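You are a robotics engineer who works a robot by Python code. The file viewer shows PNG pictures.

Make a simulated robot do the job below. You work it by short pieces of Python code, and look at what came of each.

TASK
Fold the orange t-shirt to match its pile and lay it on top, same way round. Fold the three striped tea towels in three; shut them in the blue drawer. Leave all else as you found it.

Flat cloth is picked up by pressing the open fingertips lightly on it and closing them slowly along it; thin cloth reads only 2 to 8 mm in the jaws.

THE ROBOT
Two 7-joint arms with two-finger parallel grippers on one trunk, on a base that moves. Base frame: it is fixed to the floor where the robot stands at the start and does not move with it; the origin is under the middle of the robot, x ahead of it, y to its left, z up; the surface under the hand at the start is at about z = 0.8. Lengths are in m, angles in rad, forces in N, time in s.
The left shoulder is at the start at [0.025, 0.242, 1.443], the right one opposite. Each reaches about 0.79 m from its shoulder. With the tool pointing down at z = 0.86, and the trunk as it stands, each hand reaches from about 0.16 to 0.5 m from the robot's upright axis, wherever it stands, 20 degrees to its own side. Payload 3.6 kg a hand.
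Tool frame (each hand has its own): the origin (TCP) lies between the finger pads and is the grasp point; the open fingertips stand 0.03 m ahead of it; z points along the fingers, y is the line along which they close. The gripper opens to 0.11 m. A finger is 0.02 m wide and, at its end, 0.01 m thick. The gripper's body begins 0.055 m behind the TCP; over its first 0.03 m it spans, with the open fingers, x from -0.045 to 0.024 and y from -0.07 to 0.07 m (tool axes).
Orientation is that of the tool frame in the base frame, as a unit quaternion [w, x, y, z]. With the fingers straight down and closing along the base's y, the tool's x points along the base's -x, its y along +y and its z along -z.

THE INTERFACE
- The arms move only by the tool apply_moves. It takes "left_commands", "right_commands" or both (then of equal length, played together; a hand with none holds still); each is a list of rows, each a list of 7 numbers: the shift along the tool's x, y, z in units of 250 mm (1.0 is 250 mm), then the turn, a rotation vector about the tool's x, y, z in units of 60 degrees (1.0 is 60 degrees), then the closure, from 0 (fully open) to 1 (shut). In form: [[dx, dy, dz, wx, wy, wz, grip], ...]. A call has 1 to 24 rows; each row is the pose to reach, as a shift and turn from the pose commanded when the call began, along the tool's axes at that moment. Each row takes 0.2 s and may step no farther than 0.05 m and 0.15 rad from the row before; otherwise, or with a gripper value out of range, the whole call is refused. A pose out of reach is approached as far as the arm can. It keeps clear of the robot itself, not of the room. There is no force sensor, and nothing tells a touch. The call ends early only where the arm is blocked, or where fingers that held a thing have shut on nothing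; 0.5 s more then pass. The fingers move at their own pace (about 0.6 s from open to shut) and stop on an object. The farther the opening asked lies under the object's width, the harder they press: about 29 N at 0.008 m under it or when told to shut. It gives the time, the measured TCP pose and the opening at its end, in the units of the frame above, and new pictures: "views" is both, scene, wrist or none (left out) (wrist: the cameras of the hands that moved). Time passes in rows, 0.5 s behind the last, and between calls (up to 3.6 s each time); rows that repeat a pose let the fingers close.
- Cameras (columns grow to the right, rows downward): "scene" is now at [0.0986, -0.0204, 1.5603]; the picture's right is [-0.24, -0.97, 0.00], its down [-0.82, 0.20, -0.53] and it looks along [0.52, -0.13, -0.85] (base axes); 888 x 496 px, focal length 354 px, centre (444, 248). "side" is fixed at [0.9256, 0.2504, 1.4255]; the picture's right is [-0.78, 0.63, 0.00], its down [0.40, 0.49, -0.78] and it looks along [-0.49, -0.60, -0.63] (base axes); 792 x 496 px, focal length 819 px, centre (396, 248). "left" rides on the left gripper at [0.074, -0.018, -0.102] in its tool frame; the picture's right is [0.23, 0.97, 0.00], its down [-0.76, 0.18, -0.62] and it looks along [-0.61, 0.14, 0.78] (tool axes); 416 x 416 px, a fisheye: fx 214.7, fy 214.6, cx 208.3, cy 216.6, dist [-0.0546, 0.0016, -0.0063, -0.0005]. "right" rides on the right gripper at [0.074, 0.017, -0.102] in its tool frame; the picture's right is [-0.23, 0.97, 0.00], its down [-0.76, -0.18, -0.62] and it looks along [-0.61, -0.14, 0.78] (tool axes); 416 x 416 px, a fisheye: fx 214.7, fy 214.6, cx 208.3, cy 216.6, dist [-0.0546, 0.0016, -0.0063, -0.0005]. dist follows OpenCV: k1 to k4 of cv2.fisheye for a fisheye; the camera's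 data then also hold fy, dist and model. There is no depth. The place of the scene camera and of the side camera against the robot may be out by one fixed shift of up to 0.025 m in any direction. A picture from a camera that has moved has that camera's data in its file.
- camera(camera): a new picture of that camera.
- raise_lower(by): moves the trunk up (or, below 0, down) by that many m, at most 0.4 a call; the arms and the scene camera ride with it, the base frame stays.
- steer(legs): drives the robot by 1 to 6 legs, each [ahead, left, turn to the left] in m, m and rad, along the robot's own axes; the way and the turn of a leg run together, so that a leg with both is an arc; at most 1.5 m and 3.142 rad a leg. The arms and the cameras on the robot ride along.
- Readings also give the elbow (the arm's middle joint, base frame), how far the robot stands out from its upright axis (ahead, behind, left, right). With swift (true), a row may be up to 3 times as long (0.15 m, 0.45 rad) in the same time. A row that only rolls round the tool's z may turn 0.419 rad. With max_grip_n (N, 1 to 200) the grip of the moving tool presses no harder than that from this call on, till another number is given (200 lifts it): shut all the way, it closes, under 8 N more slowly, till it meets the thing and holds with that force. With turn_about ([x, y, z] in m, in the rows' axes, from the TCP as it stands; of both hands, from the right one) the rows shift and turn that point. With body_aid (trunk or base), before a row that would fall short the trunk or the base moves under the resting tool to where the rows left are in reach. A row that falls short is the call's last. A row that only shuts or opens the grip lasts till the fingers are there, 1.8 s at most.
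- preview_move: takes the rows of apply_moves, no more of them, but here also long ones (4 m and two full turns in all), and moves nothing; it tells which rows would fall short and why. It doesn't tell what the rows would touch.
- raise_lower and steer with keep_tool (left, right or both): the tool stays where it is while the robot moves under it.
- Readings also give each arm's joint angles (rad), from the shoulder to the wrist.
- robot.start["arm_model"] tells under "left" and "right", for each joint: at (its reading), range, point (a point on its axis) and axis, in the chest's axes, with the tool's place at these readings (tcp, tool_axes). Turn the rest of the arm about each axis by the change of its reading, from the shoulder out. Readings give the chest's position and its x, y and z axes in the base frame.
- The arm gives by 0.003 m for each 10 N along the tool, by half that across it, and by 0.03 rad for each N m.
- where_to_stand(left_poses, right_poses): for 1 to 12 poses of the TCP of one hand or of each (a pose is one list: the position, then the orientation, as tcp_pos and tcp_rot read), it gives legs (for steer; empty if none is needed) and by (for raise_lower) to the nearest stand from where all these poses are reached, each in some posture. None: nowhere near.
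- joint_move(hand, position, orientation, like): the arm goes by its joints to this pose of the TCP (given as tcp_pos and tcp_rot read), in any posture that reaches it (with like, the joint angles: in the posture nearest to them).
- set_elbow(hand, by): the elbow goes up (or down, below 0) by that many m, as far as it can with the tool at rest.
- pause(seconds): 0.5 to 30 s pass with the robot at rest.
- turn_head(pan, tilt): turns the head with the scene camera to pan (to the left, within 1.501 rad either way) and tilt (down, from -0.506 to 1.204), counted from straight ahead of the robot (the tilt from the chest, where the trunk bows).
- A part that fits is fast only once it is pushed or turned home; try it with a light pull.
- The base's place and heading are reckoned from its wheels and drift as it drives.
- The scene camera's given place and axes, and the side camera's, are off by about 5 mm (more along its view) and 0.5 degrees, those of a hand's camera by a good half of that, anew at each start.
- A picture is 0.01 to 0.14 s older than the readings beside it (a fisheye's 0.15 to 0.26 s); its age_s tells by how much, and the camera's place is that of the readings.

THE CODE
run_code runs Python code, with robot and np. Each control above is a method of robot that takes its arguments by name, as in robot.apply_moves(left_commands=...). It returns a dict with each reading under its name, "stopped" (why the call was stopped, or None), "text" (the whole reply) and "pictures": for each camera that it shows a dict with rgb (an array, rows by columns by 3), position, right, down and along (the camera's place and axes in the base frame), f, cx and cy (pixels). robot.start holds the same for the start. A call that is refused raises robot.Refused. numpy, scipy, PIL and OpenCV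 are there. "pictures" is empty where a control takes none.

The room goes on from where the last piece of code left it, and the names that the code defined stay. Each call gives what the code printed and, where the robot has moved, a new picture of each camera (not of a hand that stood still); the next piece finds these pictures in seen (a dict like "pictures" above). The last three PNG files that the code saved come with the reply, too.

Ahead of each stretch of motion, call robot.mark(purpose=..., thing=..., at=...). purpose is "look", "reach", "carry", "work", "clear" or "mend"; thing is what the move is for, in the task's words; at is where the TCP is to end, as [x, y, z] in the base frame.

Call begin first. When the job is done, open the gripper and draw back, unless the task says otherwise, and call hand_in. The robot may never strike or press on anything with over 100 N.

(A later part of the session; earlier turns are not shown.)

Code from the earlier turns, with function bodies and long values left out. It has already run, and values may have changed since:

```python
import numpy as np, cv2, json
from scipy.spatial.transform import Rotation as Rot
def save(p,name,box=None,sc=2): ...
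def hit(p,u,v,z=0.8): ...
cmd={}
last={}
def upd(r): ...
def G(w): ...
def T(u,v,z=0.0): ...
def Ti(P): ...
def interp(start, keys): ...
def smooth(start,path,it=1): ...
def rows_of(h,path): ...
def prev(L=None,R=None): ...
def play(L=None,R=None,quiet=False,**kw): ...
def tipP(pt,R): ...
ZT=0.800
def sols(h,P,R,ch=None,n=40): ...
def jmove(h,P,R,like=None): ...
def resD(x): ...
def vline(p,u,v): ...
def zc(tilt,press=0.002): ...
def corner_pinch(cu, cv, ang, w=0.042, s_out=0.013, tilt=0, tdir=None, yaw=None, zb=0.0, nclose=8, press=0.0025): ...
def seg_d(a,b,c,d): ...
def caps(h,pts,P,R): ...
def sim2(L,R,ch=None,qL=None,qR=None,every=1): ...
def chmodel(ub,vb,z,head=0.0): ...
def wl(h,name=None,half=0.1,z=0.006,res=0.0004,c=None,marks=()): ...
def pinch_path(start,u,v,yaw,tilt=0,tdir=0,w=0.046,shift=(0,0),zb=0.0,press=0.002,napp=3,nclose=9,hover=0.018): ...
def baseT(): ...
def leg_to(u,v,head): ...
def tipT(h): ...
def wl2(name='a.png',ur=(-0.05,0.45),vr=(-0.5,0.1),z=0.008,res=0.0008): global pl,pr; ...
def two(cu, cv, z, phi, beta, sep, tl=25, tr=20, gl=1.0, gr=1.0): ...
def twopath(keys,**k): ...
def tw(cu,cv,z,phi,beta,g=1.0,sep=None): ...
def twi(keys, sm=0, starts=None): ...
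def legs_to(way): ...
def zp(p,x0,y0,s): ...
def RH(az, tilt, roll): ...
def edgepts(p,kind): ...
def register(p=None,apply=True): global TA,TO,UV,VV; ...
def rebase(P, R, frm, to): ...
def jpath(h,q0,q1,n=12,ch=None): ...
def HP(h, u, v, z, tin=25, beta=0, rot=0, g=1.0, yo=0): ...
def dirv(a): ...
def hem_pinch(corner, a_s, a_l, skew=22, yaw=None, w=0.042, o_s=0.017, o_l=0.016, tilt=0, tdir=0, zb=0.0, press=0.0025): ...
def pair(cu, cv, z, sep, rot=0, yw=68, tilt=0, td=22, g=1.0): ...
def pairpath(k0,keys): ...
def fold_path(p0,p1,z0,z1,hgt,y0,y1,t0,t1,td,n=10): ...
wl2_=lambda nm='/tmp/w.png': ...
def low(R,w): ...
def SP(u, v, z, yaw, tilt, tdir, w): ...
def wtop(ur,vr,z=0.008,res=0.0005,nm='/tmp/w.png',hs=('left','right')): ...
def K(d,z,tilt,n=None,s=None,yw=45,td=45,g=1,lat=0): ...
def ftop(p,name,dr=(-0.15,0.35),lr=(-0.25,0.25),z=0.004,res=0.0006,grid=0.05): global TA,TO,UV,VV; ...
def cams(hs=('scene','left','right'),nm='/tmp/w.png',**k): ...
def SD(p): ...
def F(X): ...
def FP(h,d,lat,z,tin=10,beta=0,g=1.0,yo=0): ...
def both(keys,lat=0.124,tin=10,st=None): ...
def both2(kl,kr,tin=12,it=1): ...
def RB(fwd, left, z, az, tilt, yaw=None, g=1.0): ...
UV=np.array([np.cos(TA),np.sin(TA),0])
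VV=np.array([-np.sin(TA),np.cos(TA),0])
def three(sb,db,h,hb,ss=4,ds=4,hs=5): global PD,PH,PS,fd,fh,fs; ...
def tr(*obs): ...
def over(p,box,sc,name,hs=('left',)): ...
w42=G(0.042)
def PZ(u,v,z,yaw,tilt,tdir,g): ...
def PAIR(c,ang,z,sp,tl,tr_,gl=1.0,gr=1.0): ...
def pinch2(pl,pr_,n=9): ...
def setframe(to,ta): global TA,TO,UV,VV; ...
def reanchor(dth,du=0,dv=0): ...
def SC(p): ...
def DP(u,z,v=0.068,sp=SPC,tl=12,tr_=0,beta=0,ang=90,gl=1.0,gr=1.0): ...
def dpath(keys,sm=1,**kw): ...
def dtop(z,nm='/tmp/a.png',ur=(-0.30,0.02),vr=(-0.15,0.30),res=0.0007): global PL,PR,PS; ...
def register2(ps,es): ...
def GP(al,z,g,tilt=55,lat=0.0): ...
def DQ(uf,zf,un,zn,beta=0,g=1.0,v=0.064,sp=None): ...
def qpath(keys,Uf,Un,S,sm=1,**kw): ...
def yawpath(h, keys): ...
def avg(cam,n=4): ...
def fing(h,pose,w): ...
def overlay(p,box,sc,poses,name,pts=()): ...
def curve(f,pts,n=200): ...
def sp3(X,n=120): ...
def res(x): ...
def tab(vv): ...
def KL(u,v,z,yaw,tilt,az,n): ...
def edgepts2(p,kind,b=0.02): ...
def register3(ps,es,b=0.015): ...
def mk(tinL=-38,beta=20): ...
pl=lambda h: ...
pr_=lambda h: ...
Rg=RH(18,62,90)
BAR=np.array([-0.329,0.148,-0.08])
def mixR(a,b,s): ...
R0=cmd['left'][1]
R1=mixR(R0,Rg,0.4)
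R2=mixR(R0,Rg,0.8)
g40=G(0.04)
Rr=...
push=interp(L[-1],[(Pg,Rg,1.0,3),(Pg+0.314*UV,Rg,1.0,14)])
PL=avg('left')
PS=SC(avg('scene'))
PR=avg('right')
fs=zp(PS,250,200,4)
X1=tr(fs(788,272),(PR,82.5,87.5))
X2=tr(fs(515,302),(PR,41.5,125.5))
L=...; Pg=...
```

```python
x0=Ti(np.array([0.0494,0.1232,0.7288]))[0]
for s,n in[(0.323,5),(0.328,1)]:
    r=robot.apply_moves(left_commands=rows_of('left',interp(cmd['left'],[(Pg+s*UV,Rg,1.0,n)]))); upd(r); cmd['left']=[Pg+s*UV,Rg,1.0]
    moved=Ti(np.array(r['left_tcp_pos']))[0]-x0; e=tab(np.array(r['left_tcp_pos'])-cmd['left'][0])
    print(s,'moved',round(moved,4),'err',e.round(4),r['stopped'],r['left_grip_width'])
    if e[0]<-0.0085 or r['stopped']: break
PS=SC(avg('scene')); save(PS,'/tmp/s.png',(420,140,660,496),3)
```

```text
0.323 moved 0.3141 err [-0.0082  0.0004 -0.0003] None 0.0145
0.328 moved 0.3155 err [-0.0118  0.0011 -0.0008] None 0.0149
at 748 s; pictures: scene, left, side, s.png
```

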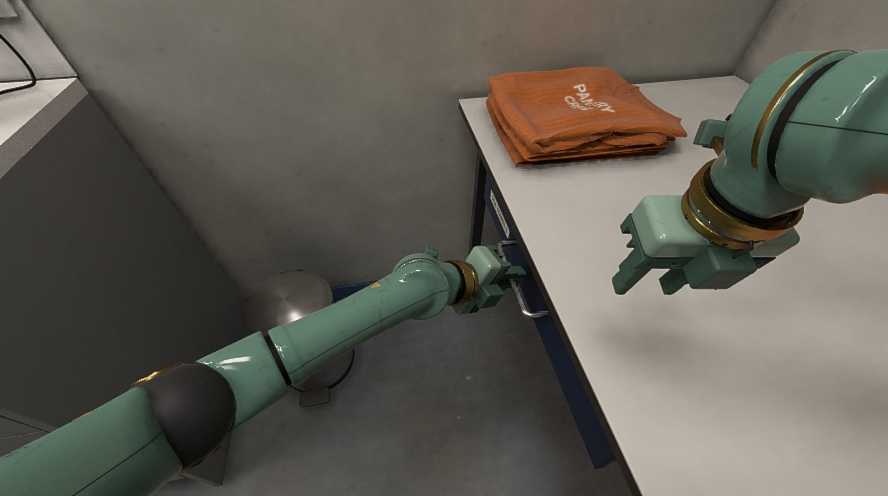

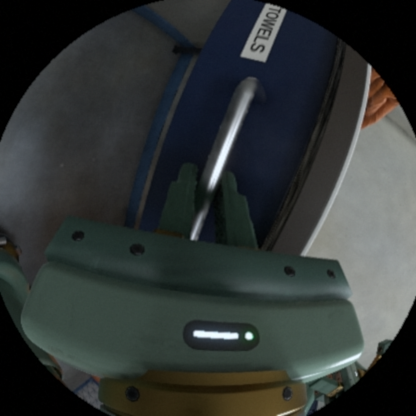

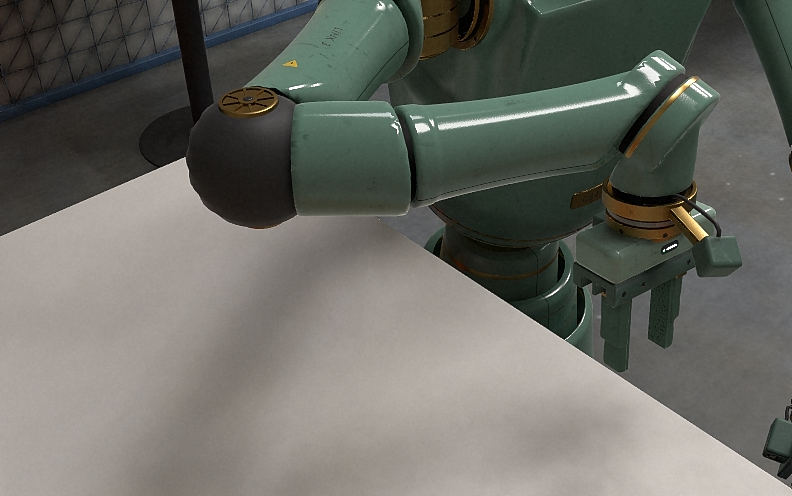

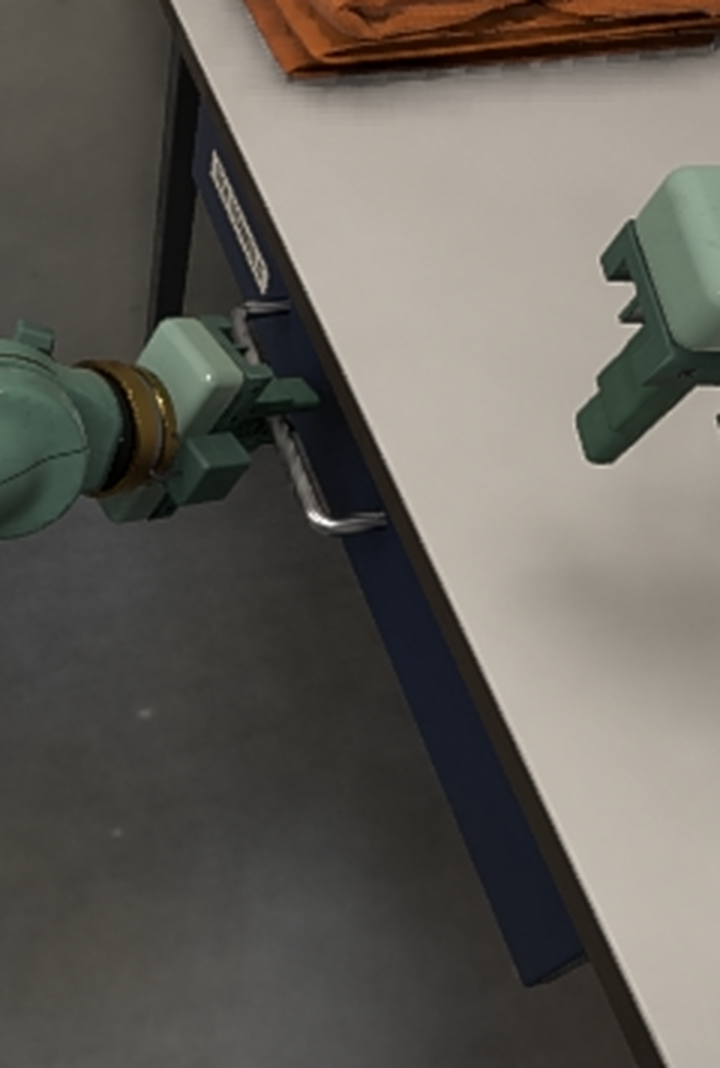

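```python
Pe=Pg+0.315*UV
Pb=Pe-0.09*Rg[:,2]; Pc=Pe-0.17*UV+np.array([0,0,0.13])-0.04*VV
L=interp(cmd['left'],[(Pe,Rg,1.0,2),(None,None,G(0.045),2)])
L+=smooth(L[-1],interp(L[-1],[(Pb,Rg,G(0.045),4),(Pc,mixR(Rg,R0,0.25),G(0.06),5)]),1)
robot.mark(purpose='clear',thing='blue drawer',at=list(Pc))
if prev(L): play(L)
PS=SC(avg('scene')); PL=avg('left'); PR=avg('right')
save(PS,'/tmp/s.png',(420,40,720,496),3); save(PL,'/tmp/l.png',None,2)
```

```text
left 13 steps [0.026 0.055]
every row is in reach
t 750.9 stopped None base [0.1548, -0.4278, 1.385] chest [0.1723, -0.3458, 1.1106] pitch 13.0 trunk [-0.224, 0.539] out [0.55, 0.3, 0.49, 0.55]
  left [0.1942 0.0847 0.8564] err mm [-0.2  1.  -1.9] rot err 0.008 w 0.0597 elbow [-0.201, -0.066, 0.9292] q [0.977, 0.679, -0.993, 2.049, 1.26, -1.178, -1.271]
  right [ 0.4513 -0.0405  0.9281] err mm [-0.   0.6 -1.4] rot err 0.003 w 0.0422 elbow [0.6911, -0.226, 1.1129] q [1.833, 0.998, -1.576, 2.297, 2.021, -1.854, -1.251]
at 751 s; pictures: scene, left, side, s.png, l.png
```

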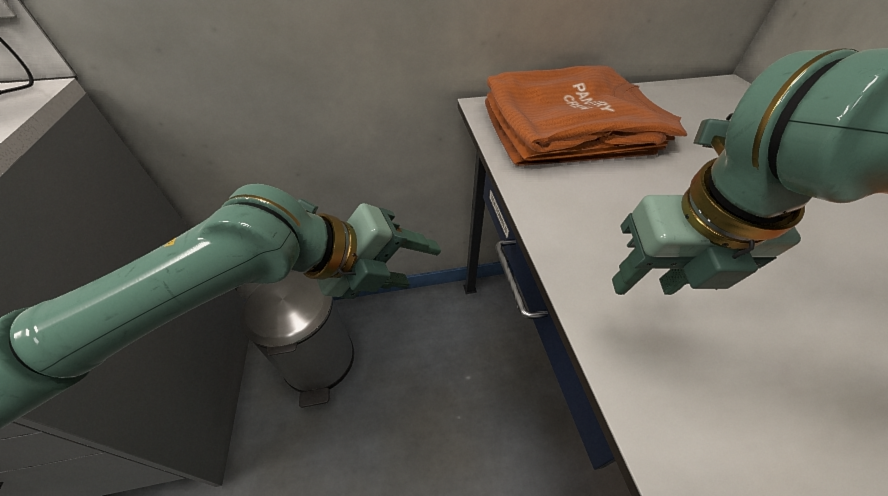

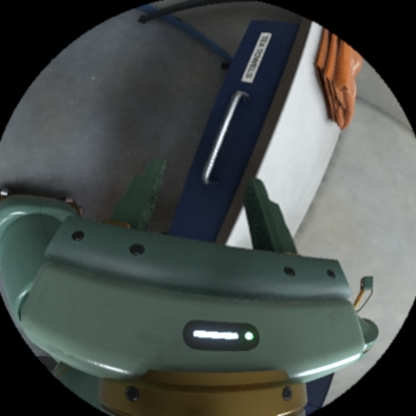

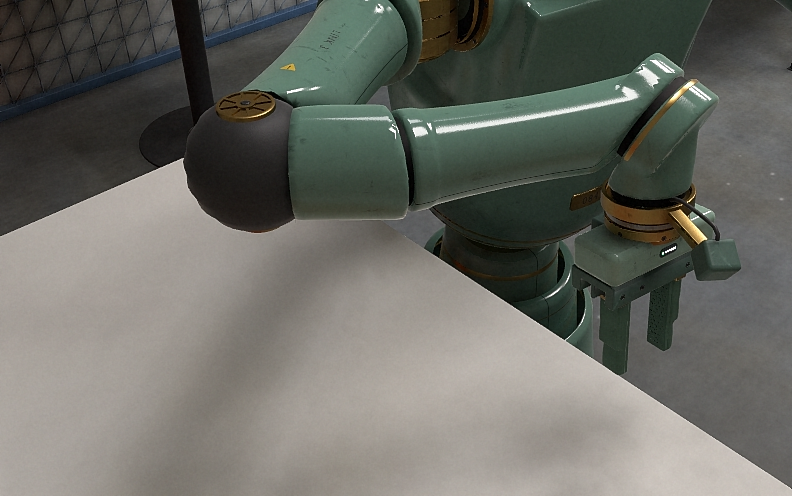

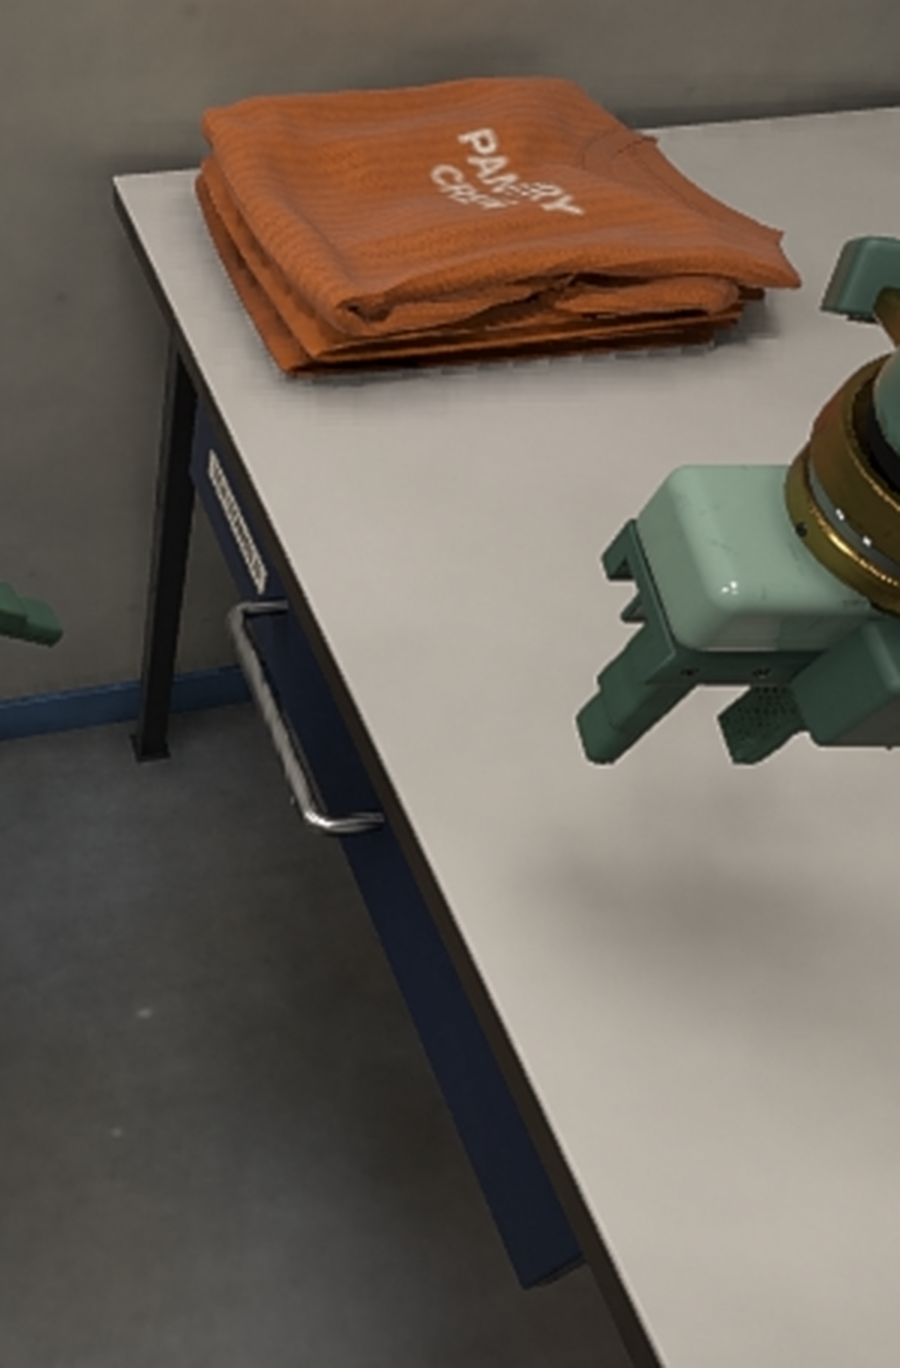

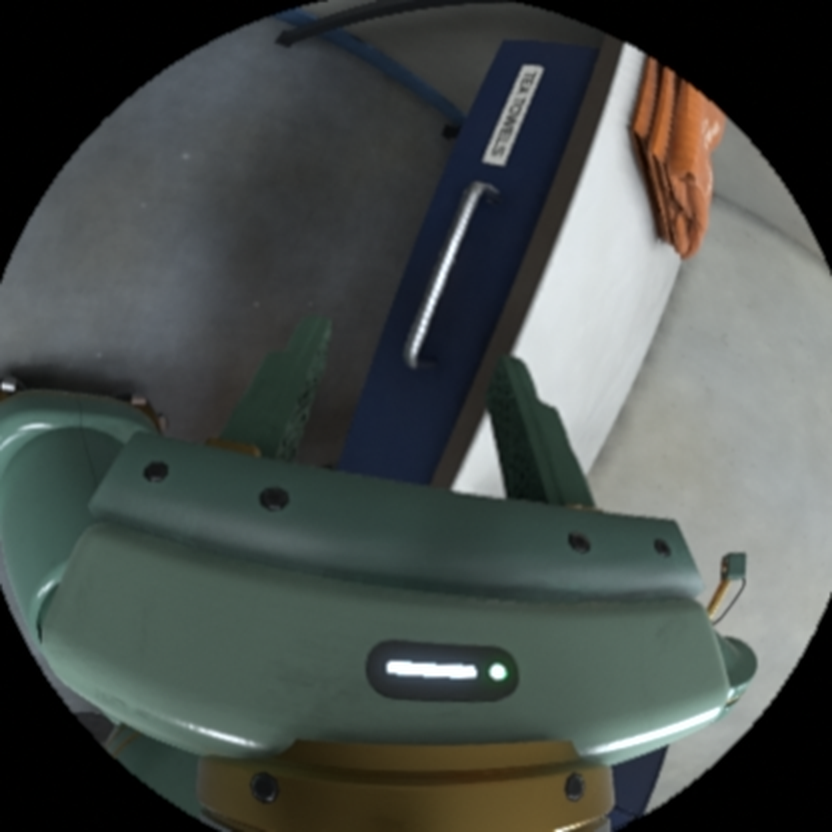

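```python
fs=zp(PS,420,40,3); fl=zp(PL,0,0,2)
print('near',end=' '); tr(fs(318,820),fl(412,362)); print('far',end=' '); tr(fs(236,612),fl(474,190))
print([Ti(hit(*fs(*q),z=ZT-0.08)).round(3) for q in [(275,720)]],[Ti(hit(*fs(*q),z=ZT)).round(3) for q in [(113,177),(420,850)]])
save(PS,'/tmp/s.png',(470,50,700,180),6)
```

```text
near [-0.     0.063 -0.092] [0.0019 0.0019]
far [ 0.001  0.225 -0.095] [0.0021 0.0021]
[array([-0.008,  0.124, -0.08 ])] [array([0.006, 0.634, 0.   ]), array([ 0.005, -0.01 ,  0.   ])]
at 751 s; pictures: s.png
```

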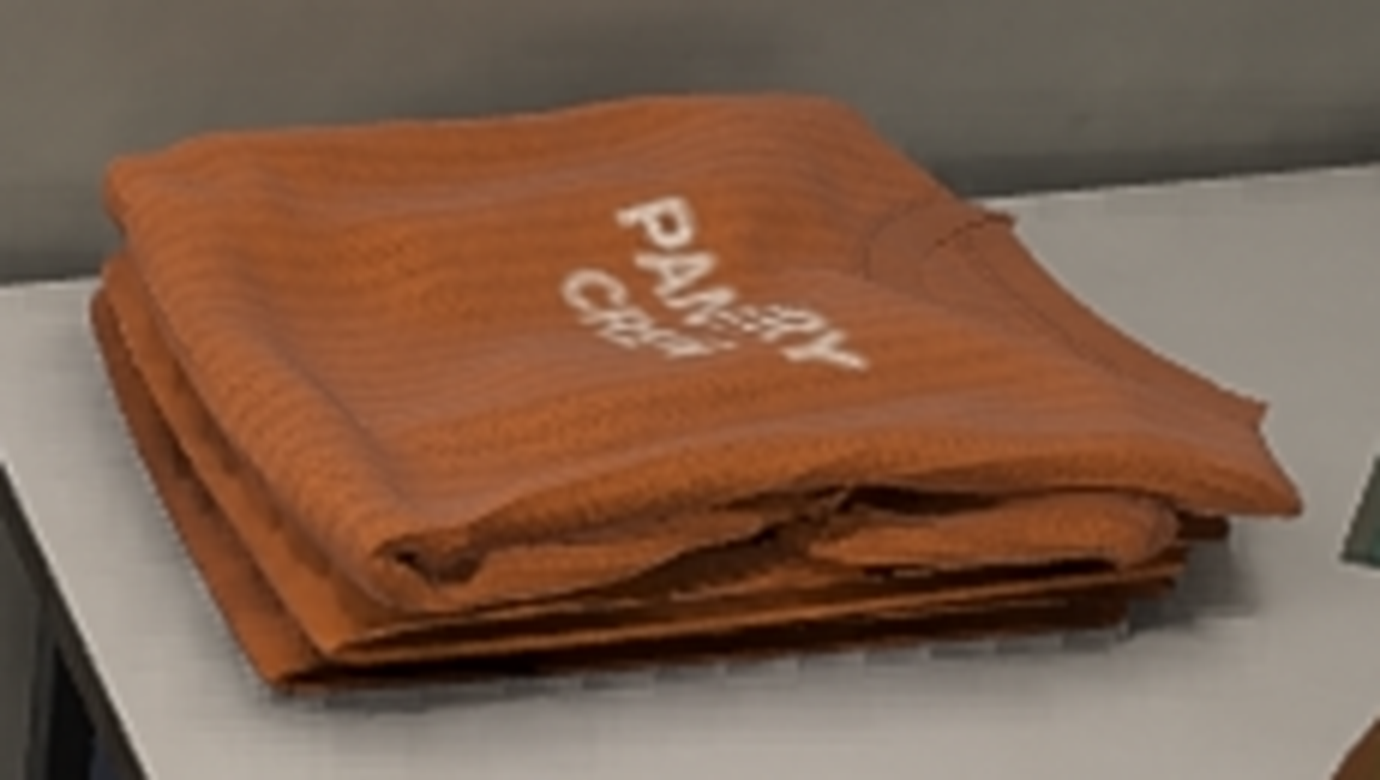

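Request:
hand_in()

```text
Handed in.
```

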